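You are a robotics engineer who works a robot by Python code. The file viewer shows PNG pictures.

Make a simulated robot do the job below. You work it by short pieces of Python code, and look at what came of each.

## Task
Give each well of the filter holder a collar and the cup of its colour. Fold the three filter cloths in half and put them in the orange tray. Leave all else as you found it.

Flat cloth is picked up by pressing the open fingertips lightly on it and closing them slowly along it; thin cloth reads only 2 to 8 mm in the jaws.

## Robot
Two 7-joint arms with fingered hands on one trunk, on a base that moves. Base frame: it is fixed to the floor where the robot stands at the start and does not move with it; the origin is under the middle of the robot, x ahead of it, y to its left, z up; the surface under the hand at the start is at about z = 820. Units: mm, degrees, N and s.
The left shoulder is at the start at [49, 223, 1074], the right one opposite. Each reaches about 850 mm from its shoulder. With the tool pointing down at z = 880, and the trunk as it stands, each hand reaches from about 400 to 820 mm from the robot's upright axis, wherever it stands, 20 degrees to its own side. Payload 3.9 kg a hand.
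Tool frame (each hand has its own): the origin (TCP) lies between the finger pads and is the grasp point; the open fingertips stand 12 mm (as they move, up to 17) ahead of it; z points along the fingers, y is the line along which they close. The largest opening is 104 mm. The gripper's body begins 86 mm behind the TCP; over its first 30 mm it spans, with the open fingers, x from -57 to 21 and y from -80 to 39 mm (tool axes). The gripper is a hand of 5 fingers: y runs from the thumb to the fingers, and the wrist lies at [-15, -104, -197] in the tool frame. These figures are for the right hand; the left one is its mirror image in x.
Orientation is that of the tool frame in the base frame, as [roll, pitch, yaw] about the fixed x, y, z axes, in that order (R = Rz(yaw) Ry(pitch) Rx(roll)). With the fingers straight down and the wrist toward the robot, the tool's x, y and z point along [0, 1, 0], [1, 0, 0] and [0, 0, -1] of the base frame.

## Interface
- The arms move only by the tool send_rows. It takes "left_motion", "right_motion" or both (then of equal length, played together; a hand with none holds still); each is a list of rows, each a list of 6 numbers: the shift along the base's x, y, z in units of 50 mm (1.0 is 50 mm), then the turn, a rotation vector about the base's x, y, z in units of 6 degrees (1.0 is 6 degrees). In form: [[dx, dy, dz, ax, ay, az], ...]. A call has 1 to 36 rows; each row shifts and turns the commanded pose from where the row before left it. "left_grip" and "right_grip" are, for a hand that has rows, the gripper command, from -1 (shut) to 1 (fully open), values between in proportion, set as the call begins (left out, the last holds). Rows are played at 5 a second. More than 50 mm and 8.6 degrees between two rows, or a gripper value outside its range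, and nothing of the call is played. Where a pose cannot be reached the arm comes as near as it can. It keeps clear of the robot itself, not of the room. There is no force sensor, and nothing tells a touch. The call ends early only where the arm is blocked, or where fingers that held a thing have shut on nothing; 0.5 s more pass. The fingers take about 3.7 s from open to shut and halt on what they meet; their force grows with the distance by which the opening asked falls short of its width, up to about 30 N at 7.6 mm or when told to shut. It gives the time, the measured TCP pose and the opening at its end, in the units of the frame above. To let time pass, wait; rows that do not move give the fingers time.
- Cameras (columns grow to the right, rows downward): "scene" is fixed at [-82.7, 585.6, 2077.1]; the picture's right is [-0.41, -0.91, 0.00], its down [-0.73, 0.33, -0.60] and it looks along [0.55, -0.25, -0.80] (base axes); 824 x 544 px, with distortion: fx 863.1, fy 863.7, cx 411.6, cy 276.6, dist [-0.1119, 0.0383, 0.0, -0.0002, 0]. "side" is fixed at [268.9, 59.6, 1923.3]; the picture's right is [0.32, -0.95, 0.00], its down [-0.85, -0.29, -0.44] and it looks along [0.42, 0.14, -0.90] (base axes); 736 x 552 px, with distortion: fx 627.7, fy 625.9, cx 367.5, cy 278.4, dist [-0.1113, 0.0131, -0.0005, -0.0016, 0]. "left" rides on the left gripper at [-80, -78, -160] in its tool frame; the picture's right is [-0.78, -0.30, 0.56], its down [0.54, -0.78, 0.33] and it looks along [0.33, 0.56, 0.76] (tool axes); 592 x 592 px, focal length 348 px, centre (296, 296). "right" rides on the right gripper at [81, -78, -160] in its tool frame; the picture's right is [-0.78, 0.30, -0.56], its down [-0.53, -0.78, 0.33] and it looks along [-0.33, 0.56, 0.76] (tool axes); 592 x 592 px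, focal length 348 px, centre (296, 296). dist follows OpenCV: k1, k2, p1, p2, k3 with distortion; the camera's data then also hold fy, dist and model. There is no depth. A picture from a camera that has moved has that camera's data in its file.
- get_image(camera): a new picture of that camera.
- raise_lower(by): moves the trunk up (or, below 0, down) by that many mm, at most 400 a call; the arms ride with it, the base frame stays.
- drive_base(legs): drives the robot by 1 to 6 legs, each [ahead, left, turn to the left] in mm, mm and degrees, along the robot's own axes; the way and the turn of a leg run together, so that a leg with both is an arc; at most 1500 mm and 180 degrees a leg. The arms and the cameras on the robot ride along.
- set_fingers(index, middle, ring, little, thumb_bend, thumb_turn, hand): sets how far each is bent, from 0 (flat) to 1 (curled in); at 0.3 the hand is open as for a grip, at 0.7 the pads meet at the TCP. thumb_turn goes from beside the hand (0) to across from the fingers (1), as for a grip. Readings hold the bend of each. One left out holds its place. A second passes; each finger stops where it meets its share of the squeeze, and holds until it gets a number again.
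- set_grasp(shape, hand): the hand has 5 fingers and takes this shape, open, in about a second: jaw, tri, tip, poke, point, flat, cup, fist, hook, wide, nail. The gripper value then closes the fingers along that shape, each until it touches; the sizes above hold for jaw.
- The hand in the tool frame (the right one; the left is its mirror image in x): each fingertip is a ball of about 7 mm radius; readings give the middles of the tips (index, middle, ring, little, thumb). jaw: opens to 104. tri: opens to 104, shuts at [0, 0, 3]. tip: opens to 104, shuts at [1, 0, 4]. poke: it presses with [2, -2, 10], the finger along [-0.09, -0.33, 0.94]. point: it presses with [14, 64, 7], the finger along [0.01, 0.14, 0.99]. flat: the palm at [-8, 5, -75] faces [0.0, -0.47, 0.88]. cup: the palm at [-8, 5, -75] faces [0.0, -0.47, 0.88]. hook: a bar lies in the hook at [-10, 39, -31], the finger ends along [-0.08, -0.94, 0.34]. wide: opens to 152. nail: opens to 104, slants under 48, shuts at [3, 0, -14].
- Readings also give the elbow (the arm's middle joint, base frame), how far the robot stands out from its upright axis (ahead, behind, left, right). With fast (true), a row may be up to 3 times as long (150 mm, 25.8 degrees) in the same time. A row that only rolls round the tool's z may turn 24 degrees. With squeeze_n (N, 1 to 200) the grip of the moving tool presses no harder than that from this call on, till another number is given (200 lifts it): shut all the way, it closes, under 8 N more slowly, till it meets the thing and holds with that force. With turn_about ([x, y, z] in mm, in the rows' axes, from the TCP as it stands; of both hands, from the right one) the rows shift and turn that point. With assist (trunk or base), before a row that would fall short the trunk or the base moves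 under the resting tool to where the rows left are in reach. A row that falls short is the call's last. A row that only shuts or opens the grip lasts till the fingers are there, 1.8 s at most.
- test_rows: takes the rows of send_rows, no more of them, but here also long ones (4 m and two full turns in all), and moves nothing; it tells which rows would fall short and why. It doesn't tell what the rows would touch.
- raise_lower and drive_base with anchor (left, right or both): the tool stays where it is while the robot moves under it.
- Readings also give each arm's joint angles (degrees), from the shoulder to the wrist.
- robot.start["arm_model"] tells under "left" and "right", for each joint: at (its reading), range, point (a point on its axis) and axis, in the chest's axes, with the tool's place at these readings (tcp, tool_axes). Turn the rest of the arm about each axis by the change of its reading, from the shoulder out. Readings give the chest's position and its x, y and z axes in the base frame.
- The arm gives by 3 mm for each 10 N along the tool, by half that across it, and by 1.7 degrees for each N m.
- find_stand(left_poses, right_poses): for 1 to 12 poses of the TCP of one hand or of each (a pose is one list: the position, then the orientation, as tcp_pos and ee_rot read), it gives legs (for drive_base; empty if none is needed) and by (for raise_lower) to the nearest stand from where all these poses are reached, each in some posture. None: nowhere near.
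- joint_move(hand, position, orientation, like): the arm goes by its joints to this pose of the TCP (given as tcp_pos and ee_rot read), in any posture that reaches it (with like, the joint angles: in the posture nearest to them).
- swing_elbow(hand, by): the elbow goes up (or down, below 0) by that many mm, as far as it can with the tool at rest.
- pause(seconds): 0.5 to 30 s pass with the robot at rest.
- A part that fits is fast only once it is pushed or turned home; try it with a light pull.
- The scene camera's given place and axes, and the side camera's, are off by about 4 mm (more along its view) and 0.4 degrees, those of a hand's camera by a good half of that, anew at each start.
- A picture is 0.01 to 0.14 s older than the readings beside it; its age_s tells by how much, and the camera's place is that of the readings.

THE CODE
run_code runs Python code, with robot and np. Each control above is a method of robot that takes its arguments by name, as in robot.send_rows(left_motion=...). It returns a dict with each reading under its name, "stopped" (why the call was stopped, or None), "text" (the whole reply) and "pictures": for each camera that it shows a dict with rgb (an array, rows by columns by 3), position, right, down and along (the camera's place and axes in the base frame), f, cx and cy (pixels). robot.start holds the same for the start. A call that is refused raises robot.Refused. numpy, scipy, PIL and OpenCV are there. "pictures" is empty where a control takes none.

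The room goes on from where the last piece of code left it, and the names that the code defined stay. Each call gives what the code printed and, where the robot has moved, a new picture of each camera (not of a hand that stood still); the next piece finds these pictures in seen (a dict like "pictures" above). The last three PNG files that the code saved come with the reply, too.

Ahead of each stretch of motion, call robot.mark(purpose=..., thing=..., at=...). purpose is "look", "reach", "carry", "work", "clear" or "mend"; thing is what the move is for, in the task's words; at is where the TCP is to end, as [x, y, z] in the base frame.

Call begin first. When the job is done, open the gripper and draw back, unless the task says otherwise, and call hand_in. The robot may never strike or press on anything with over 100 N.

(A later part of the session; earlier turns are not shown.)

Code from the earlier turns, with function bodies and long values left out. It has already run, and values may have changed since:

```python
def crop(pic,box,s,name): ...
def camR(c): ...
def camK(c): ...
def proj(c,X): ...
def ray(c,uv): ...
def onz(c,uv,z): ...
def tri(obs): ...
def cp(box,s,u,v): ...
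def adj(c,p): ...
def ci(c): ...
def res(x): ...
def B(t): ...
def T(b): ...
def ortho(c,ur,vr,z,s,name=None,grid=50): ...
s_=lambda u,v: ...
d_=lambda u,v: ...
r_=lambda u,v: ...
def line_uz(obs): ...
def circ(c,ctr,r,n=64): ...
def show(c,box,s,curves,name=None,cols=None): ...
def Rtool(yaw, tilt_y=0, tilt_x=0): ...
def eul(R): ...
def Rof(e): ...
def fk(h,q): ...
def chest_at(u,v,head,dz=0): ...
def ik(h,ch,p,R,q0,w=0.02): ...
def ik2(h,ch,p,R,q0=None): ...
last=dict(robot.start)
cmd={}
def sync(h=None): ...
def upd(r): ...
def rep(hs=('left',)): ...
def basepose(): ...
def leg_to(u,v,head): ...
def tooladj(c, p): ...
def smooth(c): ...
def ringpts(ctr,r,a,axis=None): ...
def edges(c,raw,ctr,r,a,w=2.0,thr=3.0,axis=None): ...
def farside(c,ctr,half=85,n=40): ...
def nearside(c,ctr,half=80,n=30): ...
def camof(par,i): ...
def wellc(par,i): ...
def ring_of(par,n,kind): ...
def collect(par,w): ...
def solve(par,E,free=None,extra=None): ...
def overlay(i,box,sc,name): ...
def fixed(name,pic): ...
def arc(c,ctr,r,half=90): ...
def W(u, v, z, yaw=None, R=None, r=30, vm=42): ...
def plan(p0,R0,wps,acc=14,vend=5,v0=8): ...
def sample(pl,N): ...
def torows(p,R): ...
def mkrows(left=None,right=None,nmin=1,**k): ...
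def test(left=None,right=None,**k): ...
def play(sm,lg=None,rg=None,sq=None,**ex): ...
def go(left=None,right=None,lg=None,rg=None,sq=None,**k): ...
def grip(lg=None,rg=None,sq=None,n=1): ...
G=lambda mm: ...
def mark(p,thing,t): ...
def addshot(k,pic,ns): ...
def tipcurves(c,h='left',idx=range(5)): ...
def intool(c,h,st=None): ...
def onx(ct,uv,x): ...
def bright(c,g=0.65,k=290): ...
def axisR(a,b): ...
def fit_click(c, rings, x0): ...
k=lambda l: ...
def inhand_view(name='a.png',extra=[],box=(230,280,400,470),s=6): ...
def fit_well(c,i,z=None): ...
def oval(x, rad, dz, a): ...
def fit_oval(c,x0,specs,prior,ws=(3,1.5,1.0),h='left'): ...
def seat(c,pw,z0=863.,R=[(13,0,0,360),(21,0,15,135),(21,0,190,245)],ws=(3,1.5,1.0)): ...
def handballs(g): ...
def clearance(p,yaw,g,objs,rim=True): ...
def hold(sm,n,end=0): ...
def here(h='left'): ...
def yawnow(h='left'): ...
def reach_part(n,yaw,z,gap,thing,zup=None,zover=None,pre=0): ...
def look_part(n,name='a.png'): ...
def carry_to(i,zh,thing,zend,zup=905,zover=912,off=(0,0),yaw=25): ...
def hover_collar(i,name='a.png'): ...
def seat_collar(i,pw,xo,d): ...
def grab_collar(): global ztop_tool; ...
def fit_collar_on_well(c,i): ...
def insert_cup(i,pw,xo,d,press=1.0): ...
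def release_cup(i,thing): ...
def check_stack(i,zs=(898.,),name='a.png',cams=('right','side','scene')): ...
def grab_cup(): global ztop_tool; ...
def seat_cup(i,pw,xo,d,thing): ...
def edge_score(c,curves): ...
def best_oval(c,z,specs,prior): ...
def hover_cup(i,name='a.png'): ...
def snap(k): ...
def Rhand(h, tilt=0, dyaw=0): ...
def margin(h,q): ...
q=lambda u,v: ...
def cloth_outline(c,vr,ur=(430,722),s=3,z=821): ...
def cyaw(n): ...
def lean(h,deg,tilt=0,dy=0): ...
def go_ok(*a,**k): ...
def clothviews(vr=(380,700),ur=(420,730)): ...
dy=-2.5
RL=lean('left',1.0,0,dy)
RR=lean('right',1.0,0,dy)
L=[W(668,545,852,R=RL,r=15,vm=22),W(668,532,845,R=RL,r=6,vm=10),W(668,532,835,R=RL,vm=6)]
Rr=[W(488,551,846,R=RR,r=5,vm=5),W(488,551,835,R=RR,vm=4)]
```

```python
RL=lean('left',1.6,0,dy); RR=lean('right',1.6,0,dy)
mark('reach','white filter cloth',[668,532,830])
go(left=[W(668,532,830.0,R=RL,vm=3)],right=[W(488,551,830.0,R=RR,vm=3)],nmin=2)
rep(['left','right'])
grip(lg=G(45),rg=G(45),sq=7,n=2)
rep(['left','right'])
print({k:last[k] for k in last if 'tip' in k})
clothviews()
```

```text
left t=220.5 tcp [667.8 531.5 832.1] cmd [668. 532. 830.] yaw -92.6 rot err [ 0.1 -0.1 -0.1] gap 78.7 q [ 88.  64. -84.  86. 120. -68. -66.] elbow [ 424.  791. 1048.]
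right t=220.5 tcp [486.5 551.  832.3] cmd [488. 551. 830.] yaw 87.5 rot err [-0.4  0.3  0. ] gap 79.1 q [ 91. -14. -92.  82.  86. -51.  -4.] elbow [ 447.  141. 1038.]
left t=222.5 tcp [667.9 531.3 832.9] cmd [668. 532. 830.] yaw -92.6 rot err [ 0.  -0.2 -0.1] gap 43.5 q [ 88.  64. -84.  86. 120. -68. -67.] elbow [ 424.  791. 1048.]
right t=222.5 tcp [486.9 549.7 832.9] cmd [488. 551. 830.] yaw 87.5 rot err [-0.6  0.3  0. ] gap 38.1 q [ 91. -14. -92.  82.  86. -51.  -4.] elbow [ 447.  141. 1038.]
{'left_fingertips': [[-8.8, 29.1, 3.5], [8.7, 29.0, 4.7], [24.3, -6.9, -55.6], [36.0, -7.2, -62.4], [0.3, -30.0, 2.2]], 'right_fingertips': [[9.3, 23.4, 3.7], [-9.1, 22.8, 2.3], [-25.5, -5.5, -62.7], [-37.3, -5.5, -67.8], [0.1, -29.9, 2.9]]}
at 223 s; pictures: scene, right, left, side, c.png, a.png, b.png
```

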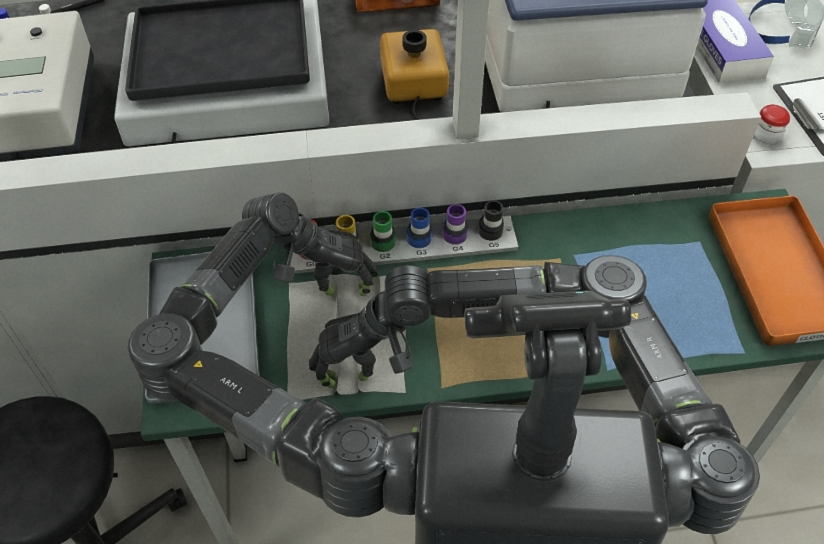

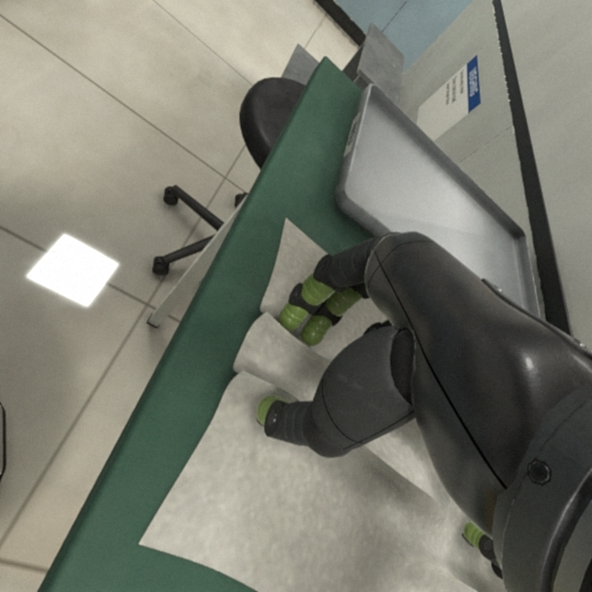

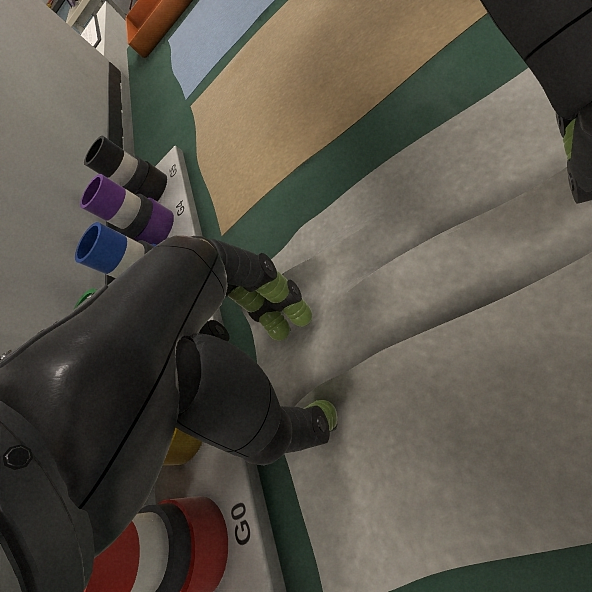

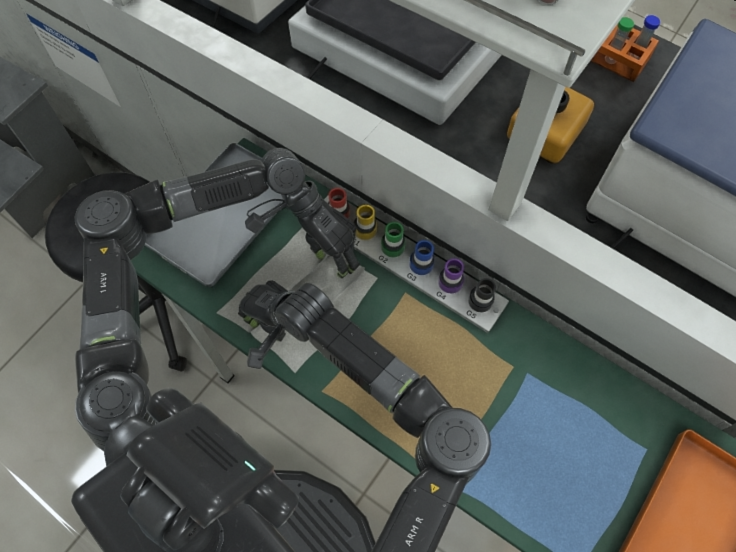

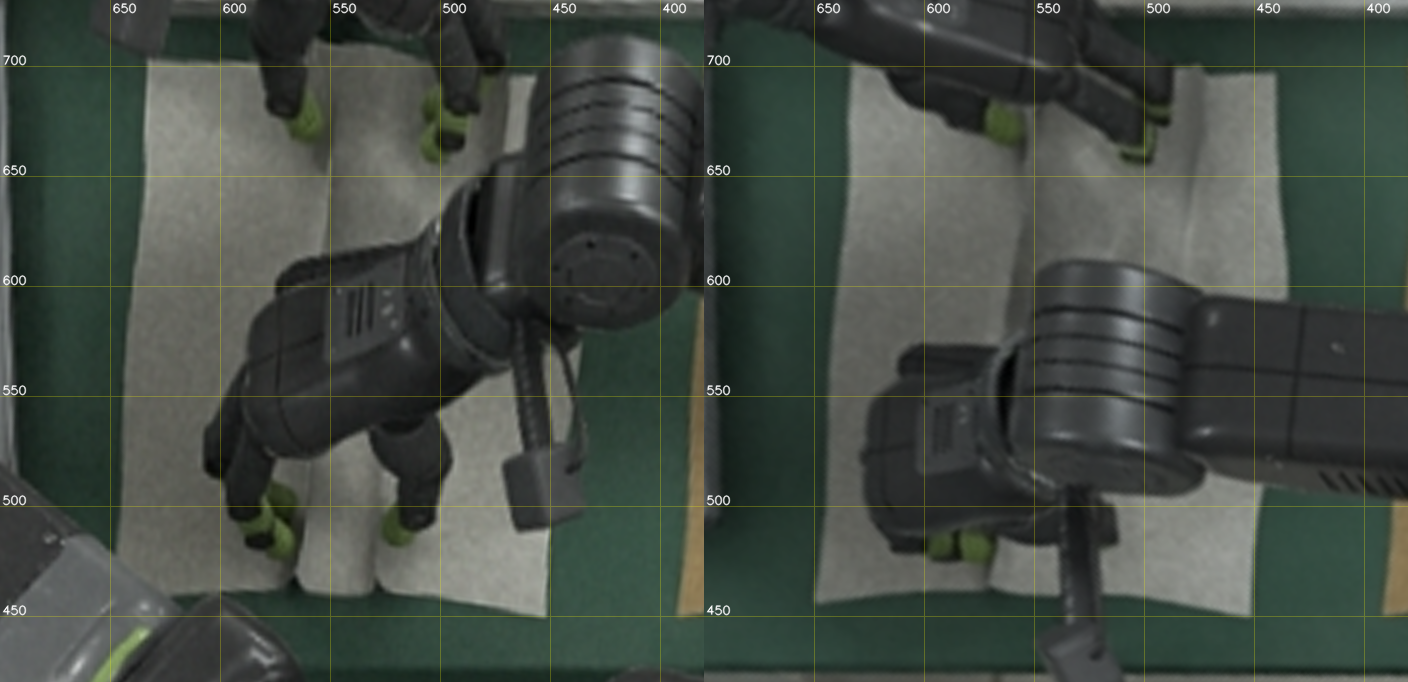

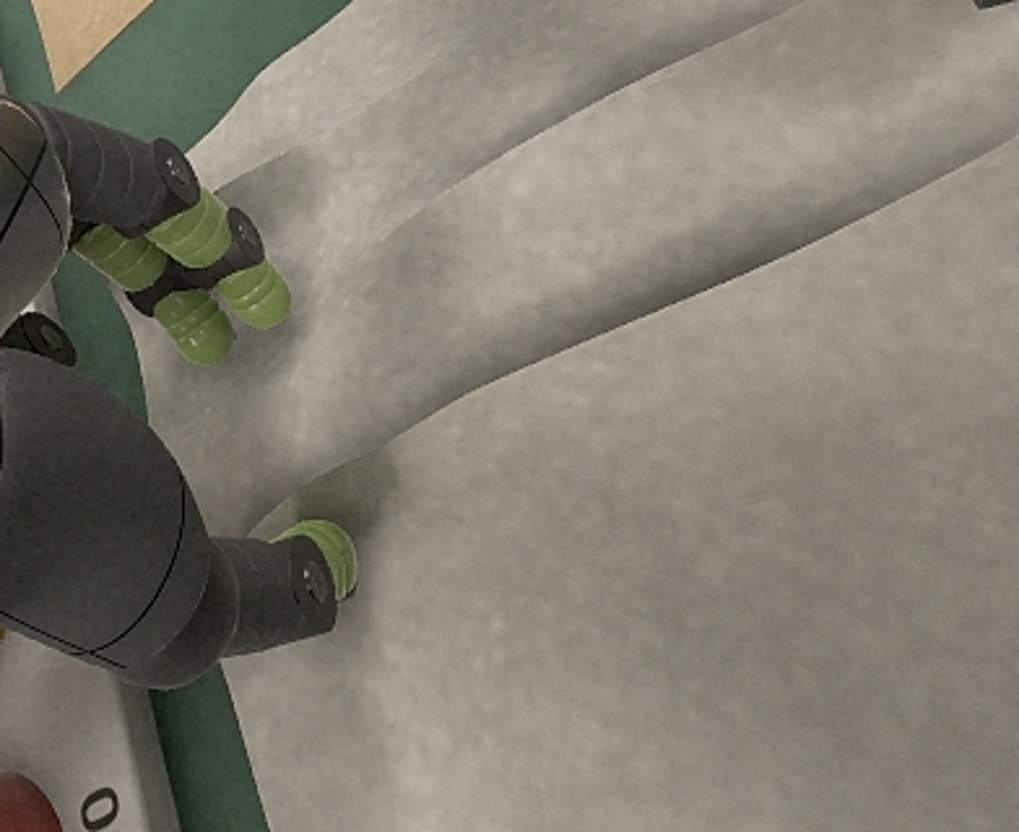

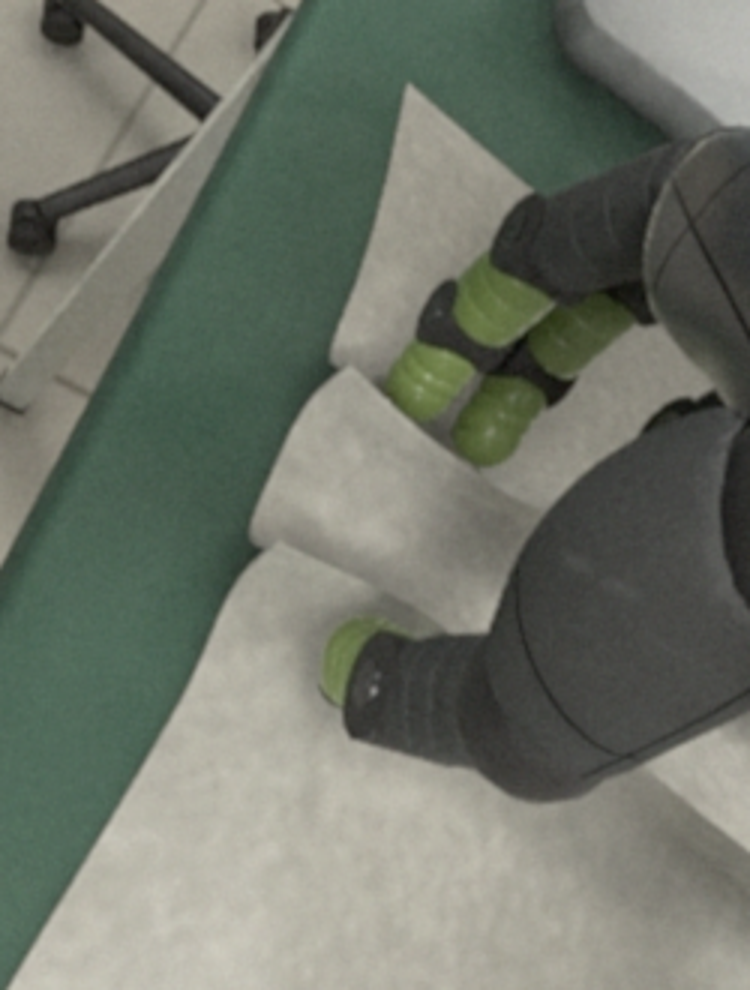

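```python
RL=lean('left',-1.0,0,dy); RR=lean('right',1.2,0,dy)
go(left=[W(668,532,830.0,R=RL,vm=3)],right=[W(488,551,830.0,R=RR,vm=3)],nmin=1)
go_ok(left=[W(668,534,830.0,R=RL,vm=3)],right=[W(488,551,830.0,R=RR,vm=3)],lg=G(18),rg=G(18),sq=7,nmin=7)
rep(['left','right'])
print({k:last[k] for k in last if 'tip' in k})
clothviews()
```

```text
left t=226.1 tcp [668.2 533.6 832.3] cmd [668. 534. 830.] yaw -92.5 rot err [-0.3 -0.2 -0. ] gap 13.9 q [ 88.  63. -84.  87. 118. -69. -64.] elbow [ 426.  789. 1050.]
right t=226.1 tcp [486.6 551.7 832.2] cmd [488. 551. 830.] yaw 87.5 rot err [ 0.3 -0.  -0. ] gap 13.6 q [ 91. -14. -92.  82.  86. -50.  -4.] elbow [ 446.  141. 1037.]
{'left_fingertips': [[-9.2, 12.7, 3.8], [9.8, 13.4, 2.7], [25.5, -5.6, -60.6], [35.5, -6.4, -66.8], [0.7, -12.8, 1.7]], 'right_fingertips': [[8.6, 10.8, 3.8], [-9.1, 12.5, 2.7], [-24.4, -5.7, -61.1], [-36.9, -7.2, -66.1], [0.8, -13.5, 1.7]]}
at 226 s; pictures: scene, right, left, side, c.png, a.png, b.png
```

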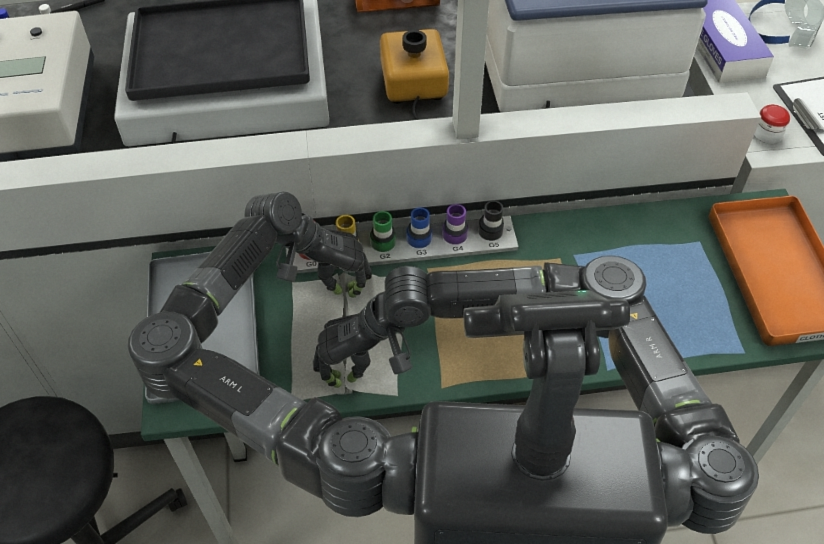

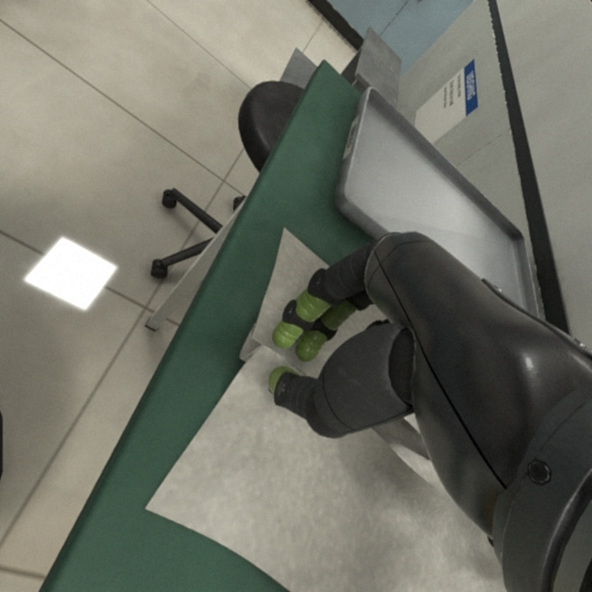

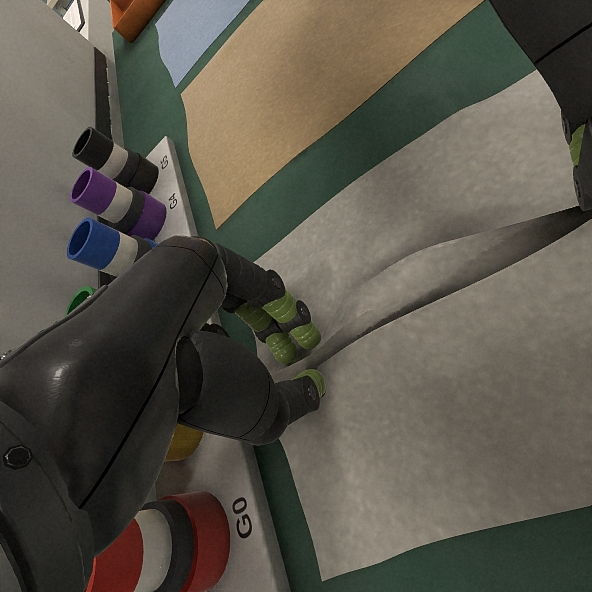

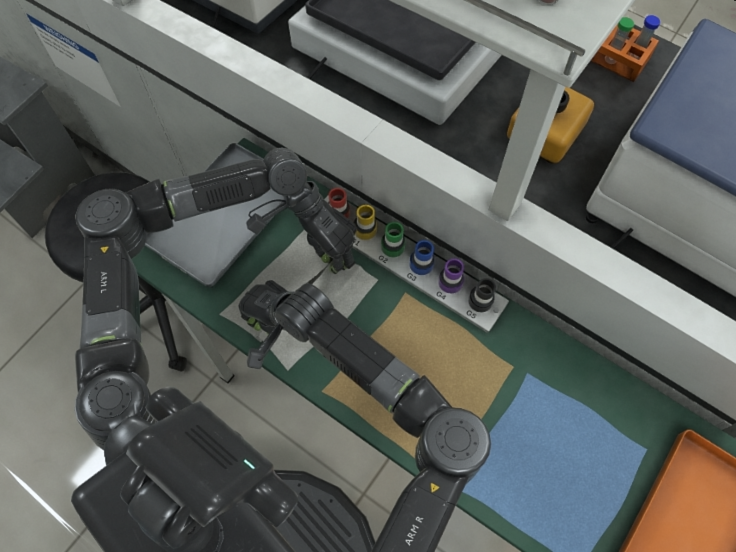

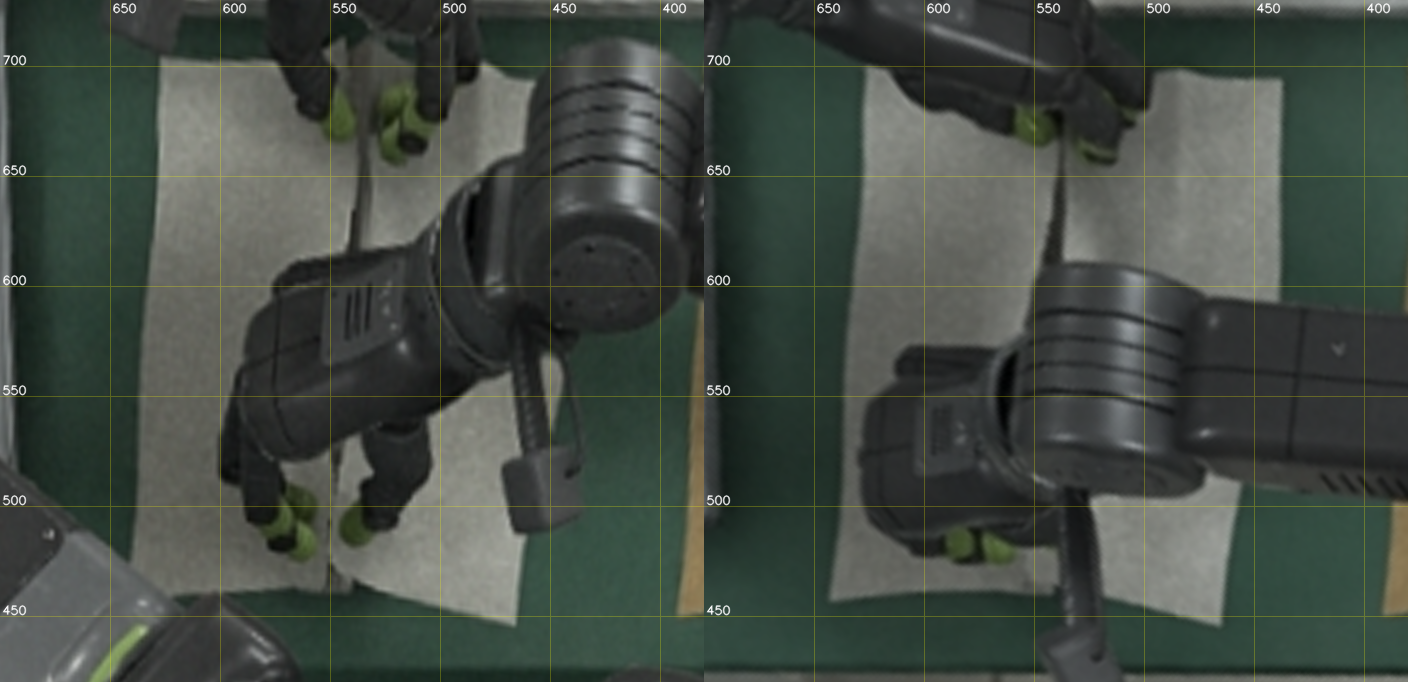

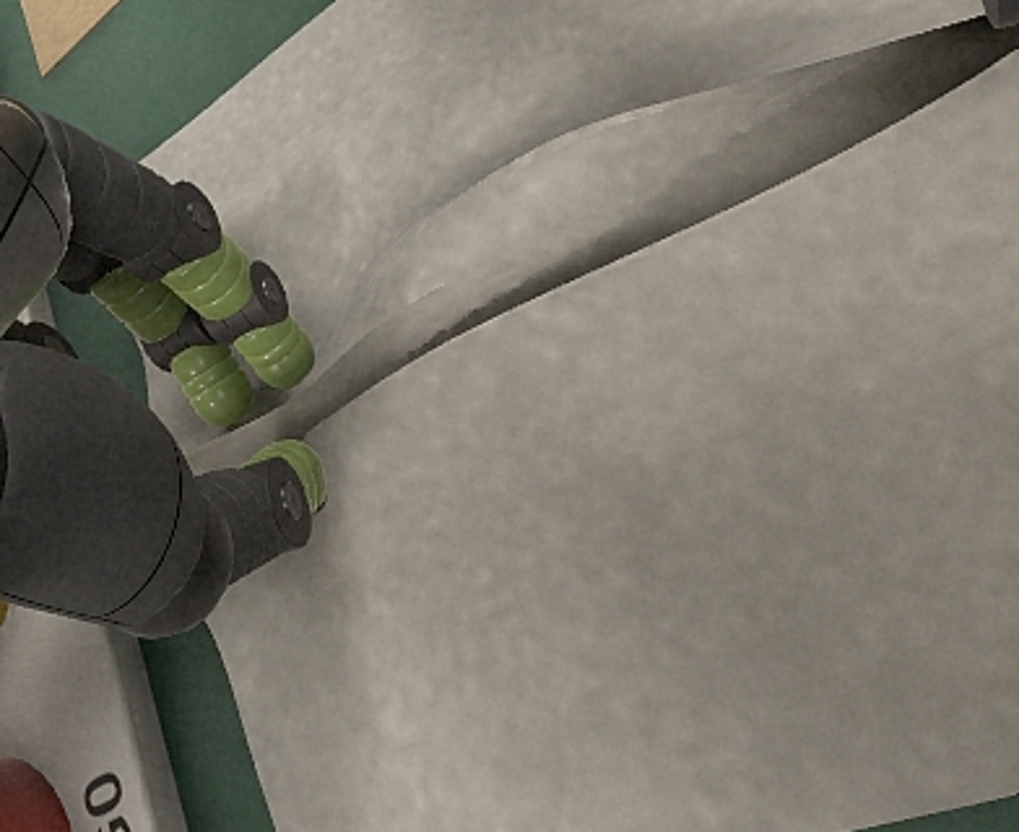

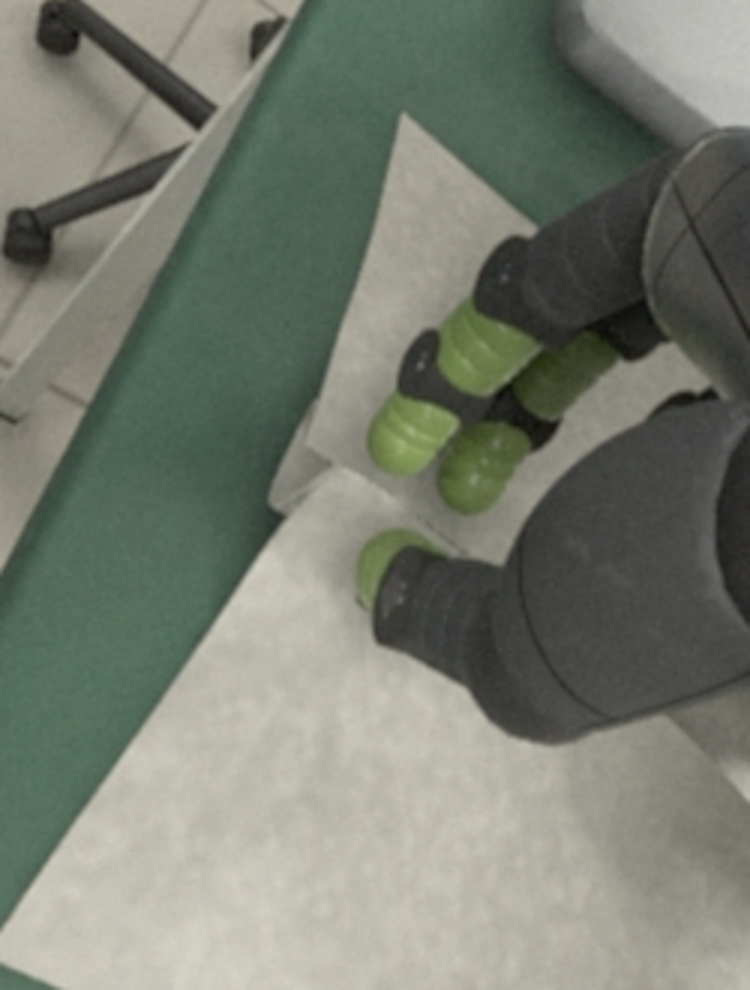

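```python
RL=lean('left',0.3,0,dy); RR=lean('right',0.6,0,dy)
go_ok(left=[W(668,534,830.6,R=RL,vm=3)],right=[W(488,551,830.6,R=RR,vm=3)],lg=-1,rg=-1,sq=14,nmin=6)
rep(['left','right'])
print({k:last[k] for k in last if 'tip' in k})
clothviews()
```

```text
left t=227.8 tcp [668.2 534.3 831.1] cmd [668.  534.  830.6] yaw -92.5 rot err [-0.1  0.  -0. ] gap 8.0 q [ 88.  64. -84.  87. 119. -69. -66.] elbow [ 425.  790. 1048.]
right t=227.8 tcp [487.8 551.6 832.3] cmd [488.  551.  830.6] yaw 87.4 rot err [ 0.1 -0.1 -0.1] gap 3.9 q [ 91. -14. -92.  81.  86. -51.  -4.] elbow [ 447.  143. 1039.]
{'left_fingertips': [[-7.7, 8.4, 3.3], [8.7, 8.6, 3.0], [25.6, -5.3, -65.5], [36.9, -5.1, -69.8], [-0.3, -5.2, 0.0]], 'right_fingertips': [[9.7, 5.4, 3.2], [-8.9, 2.3, 1.3], [-25.5, -5.4, -66.3], [-36.9, -4.7, -69.9], [1.2, -1.7, -0.7]]}
at 228 s; pictures: scene, right, left, side, c.png, a.png, b.png
```

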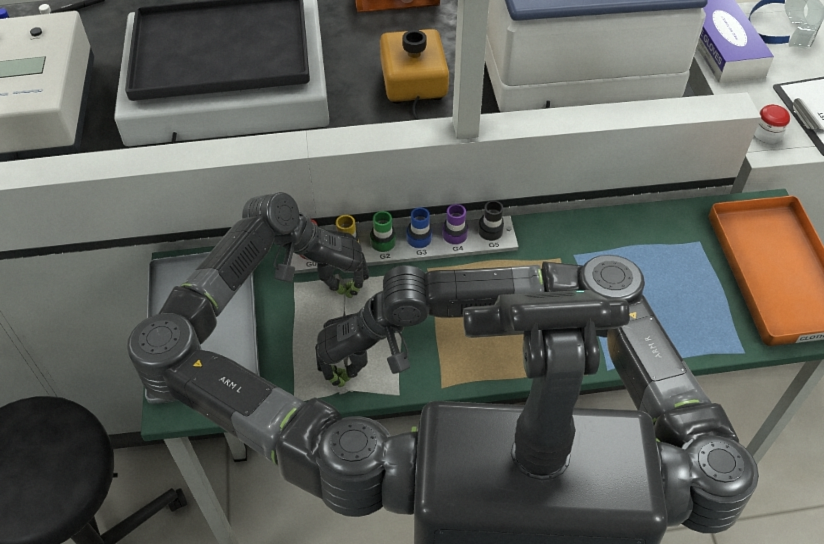

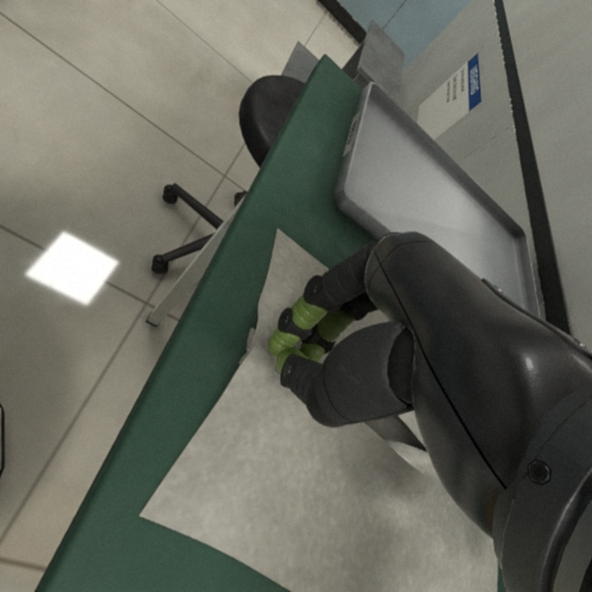

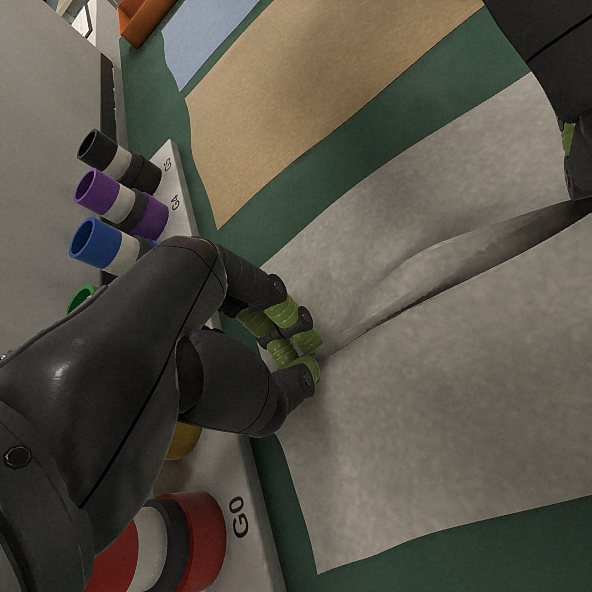

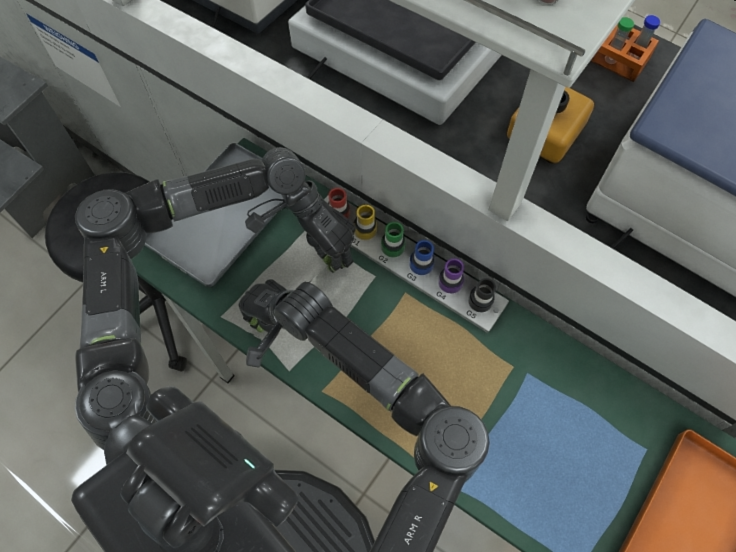

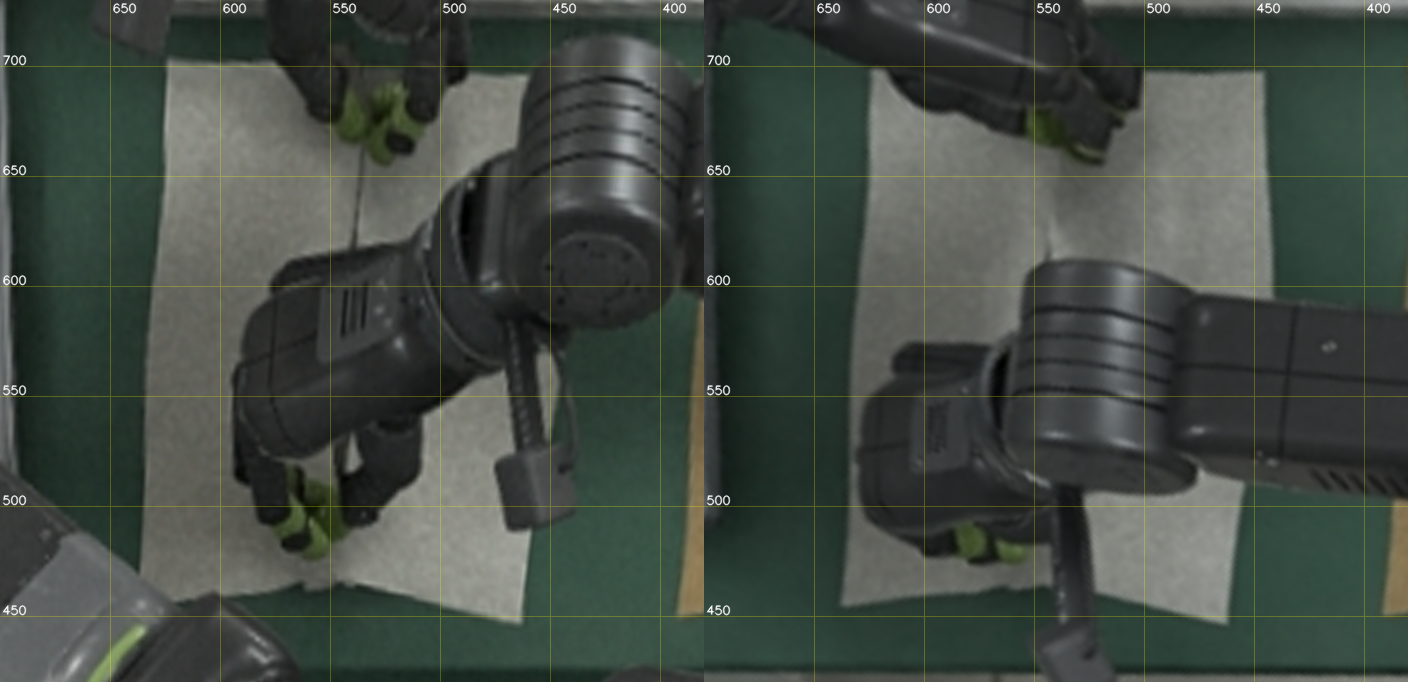

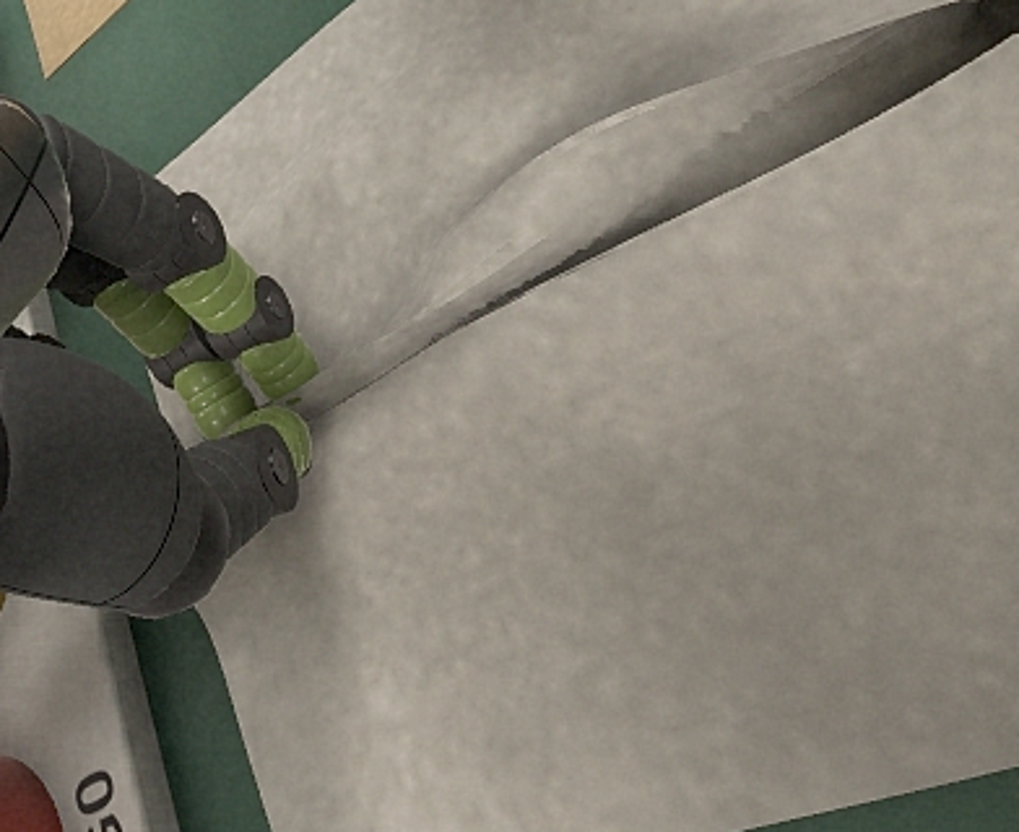

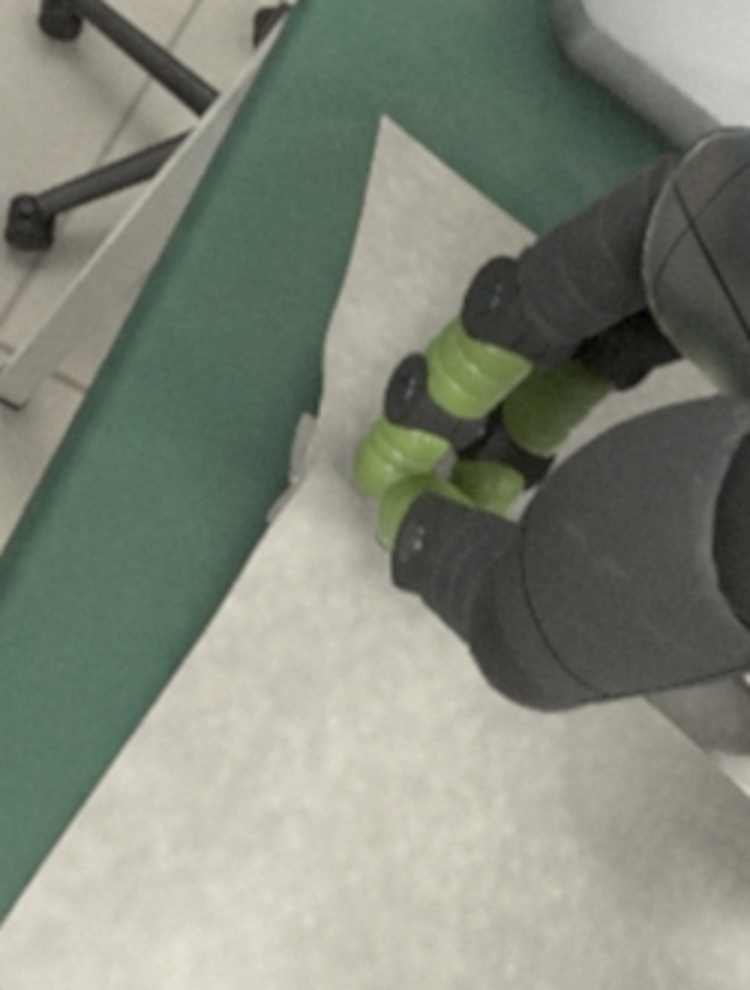

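```python
mark('carry','white filter cloth',[668,534,855])
go_ok(left=[W(668,534,852,R=RL,vm=7)],right=[W(488,551,852,R=RR,vm=7)],nmin=4)
rep(['left','right'])
print({k:last[k] for k in last if 'tip' in k})
clothviews()
```

```text
STOPPED: stopped in row 4 (right hand): the held thing left the tool; the commanded pose is now the measured one
time: 229.6
left_tcp_pos: [795.0, 315.0, 852.8]
left_ee_rot: [179.6, 0.0, -19.5]
left_finger_gap: 7.4
left_shape: tri
left_bend: [0.7, 0.7, 1.0, 1.0, 0.68, 1.0]
left_fingertips: [[-7.7, 8.4, 3.3], [8.7, 8.6, 3.0], [25.6, -5.3, -65.5], [36.9, -5.1, -69.8], [-0.7, -3.5, 0.9]]
left_joint angles: [89.5, 63.8, -82.5, 87.1, 119.1, -71.1, -63.7]
left_elbow: [637.0, 632.0, 1054.0]
right_tcp_pos: [626.7, 384.1, 852.3]
right_ee_rot: [179.5, 0.1, 160.5]
right_finger_gap: 0.0
right_shape: tri
right_bend: [0.71, 0.71, 0.96, 0.97, 0.71, 1.0]
right_fingertips: [[9.3, 2.8, 4.3], [-9.4, 2.3, 2.8], [-24.6, -6.6, -57.1], [-36.0, -8.1, -62.6], [1.3, -4.4, 2.1]]
right_joint angles: [93.2, -14.2, -90.0, 82.1, 87.2, -52.9, -3.2]
right_elbow: [470.0, 5.0, 1050.0]
left joints allow a turn about the tool's z of: [120.0, -210.0]
right joints allow a turn about the tool's z of: [60.0, -30.0]
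trunk travel left (down, up): [-197.0, 195.0]
robot x, y, heading: [210.5, 286.1, -28.4]
stands out: [560.0, 420.0, 580.0, 290.0]
chest position: [222.3, 282.0, 1079.6]
chest axes: [[0.8715, -0.4706, -0.1377], [0.4748, 0.8801, -0.0028], [0.1225, -0.063, 0.9905]]
stopped in row 4 (right hand): the held thing left the tool; the commanded pose is now the measured one
left t=229.6 tcp [668.2 533.7 852.8] cmd [668.2 533.7 852.8] yaw -92.5 rot err [0. 0. 0.] gap 7.4 q [ 90.  64. -82.  87. 119. -71. -64.] elbow [ 424.  791. 1054.]
right t=229.6 tcp [487.  550.5 852.3] cmd [487.  550.5 852.3] yaw 87.5 rot err [0. 0. 0.] gap 0.0 q [ 93. -14. -90.  82.  87. -53.  -3.] elbow [ 448.  142. 1050.]
{'left_fingertips': [[-7.7, 8.4, 3.3], [8.7, 8.6, 3.0], [25.6, -5.3, -65.5], [36.9, -5.1, -69.8], [-0.7, -3.5, 0.9]], 'right_fingertips': [[9.3, 2.8, 4.3], [-9.4, 2.3, 2.8], [-24.6, -6.6, -57.1], [-36.0, -8.1, -62.6], [1.3, -4.4, 2.1]]}
at 231 s; pictures: scene, right, left, side, c.png, a.png, b.png
```

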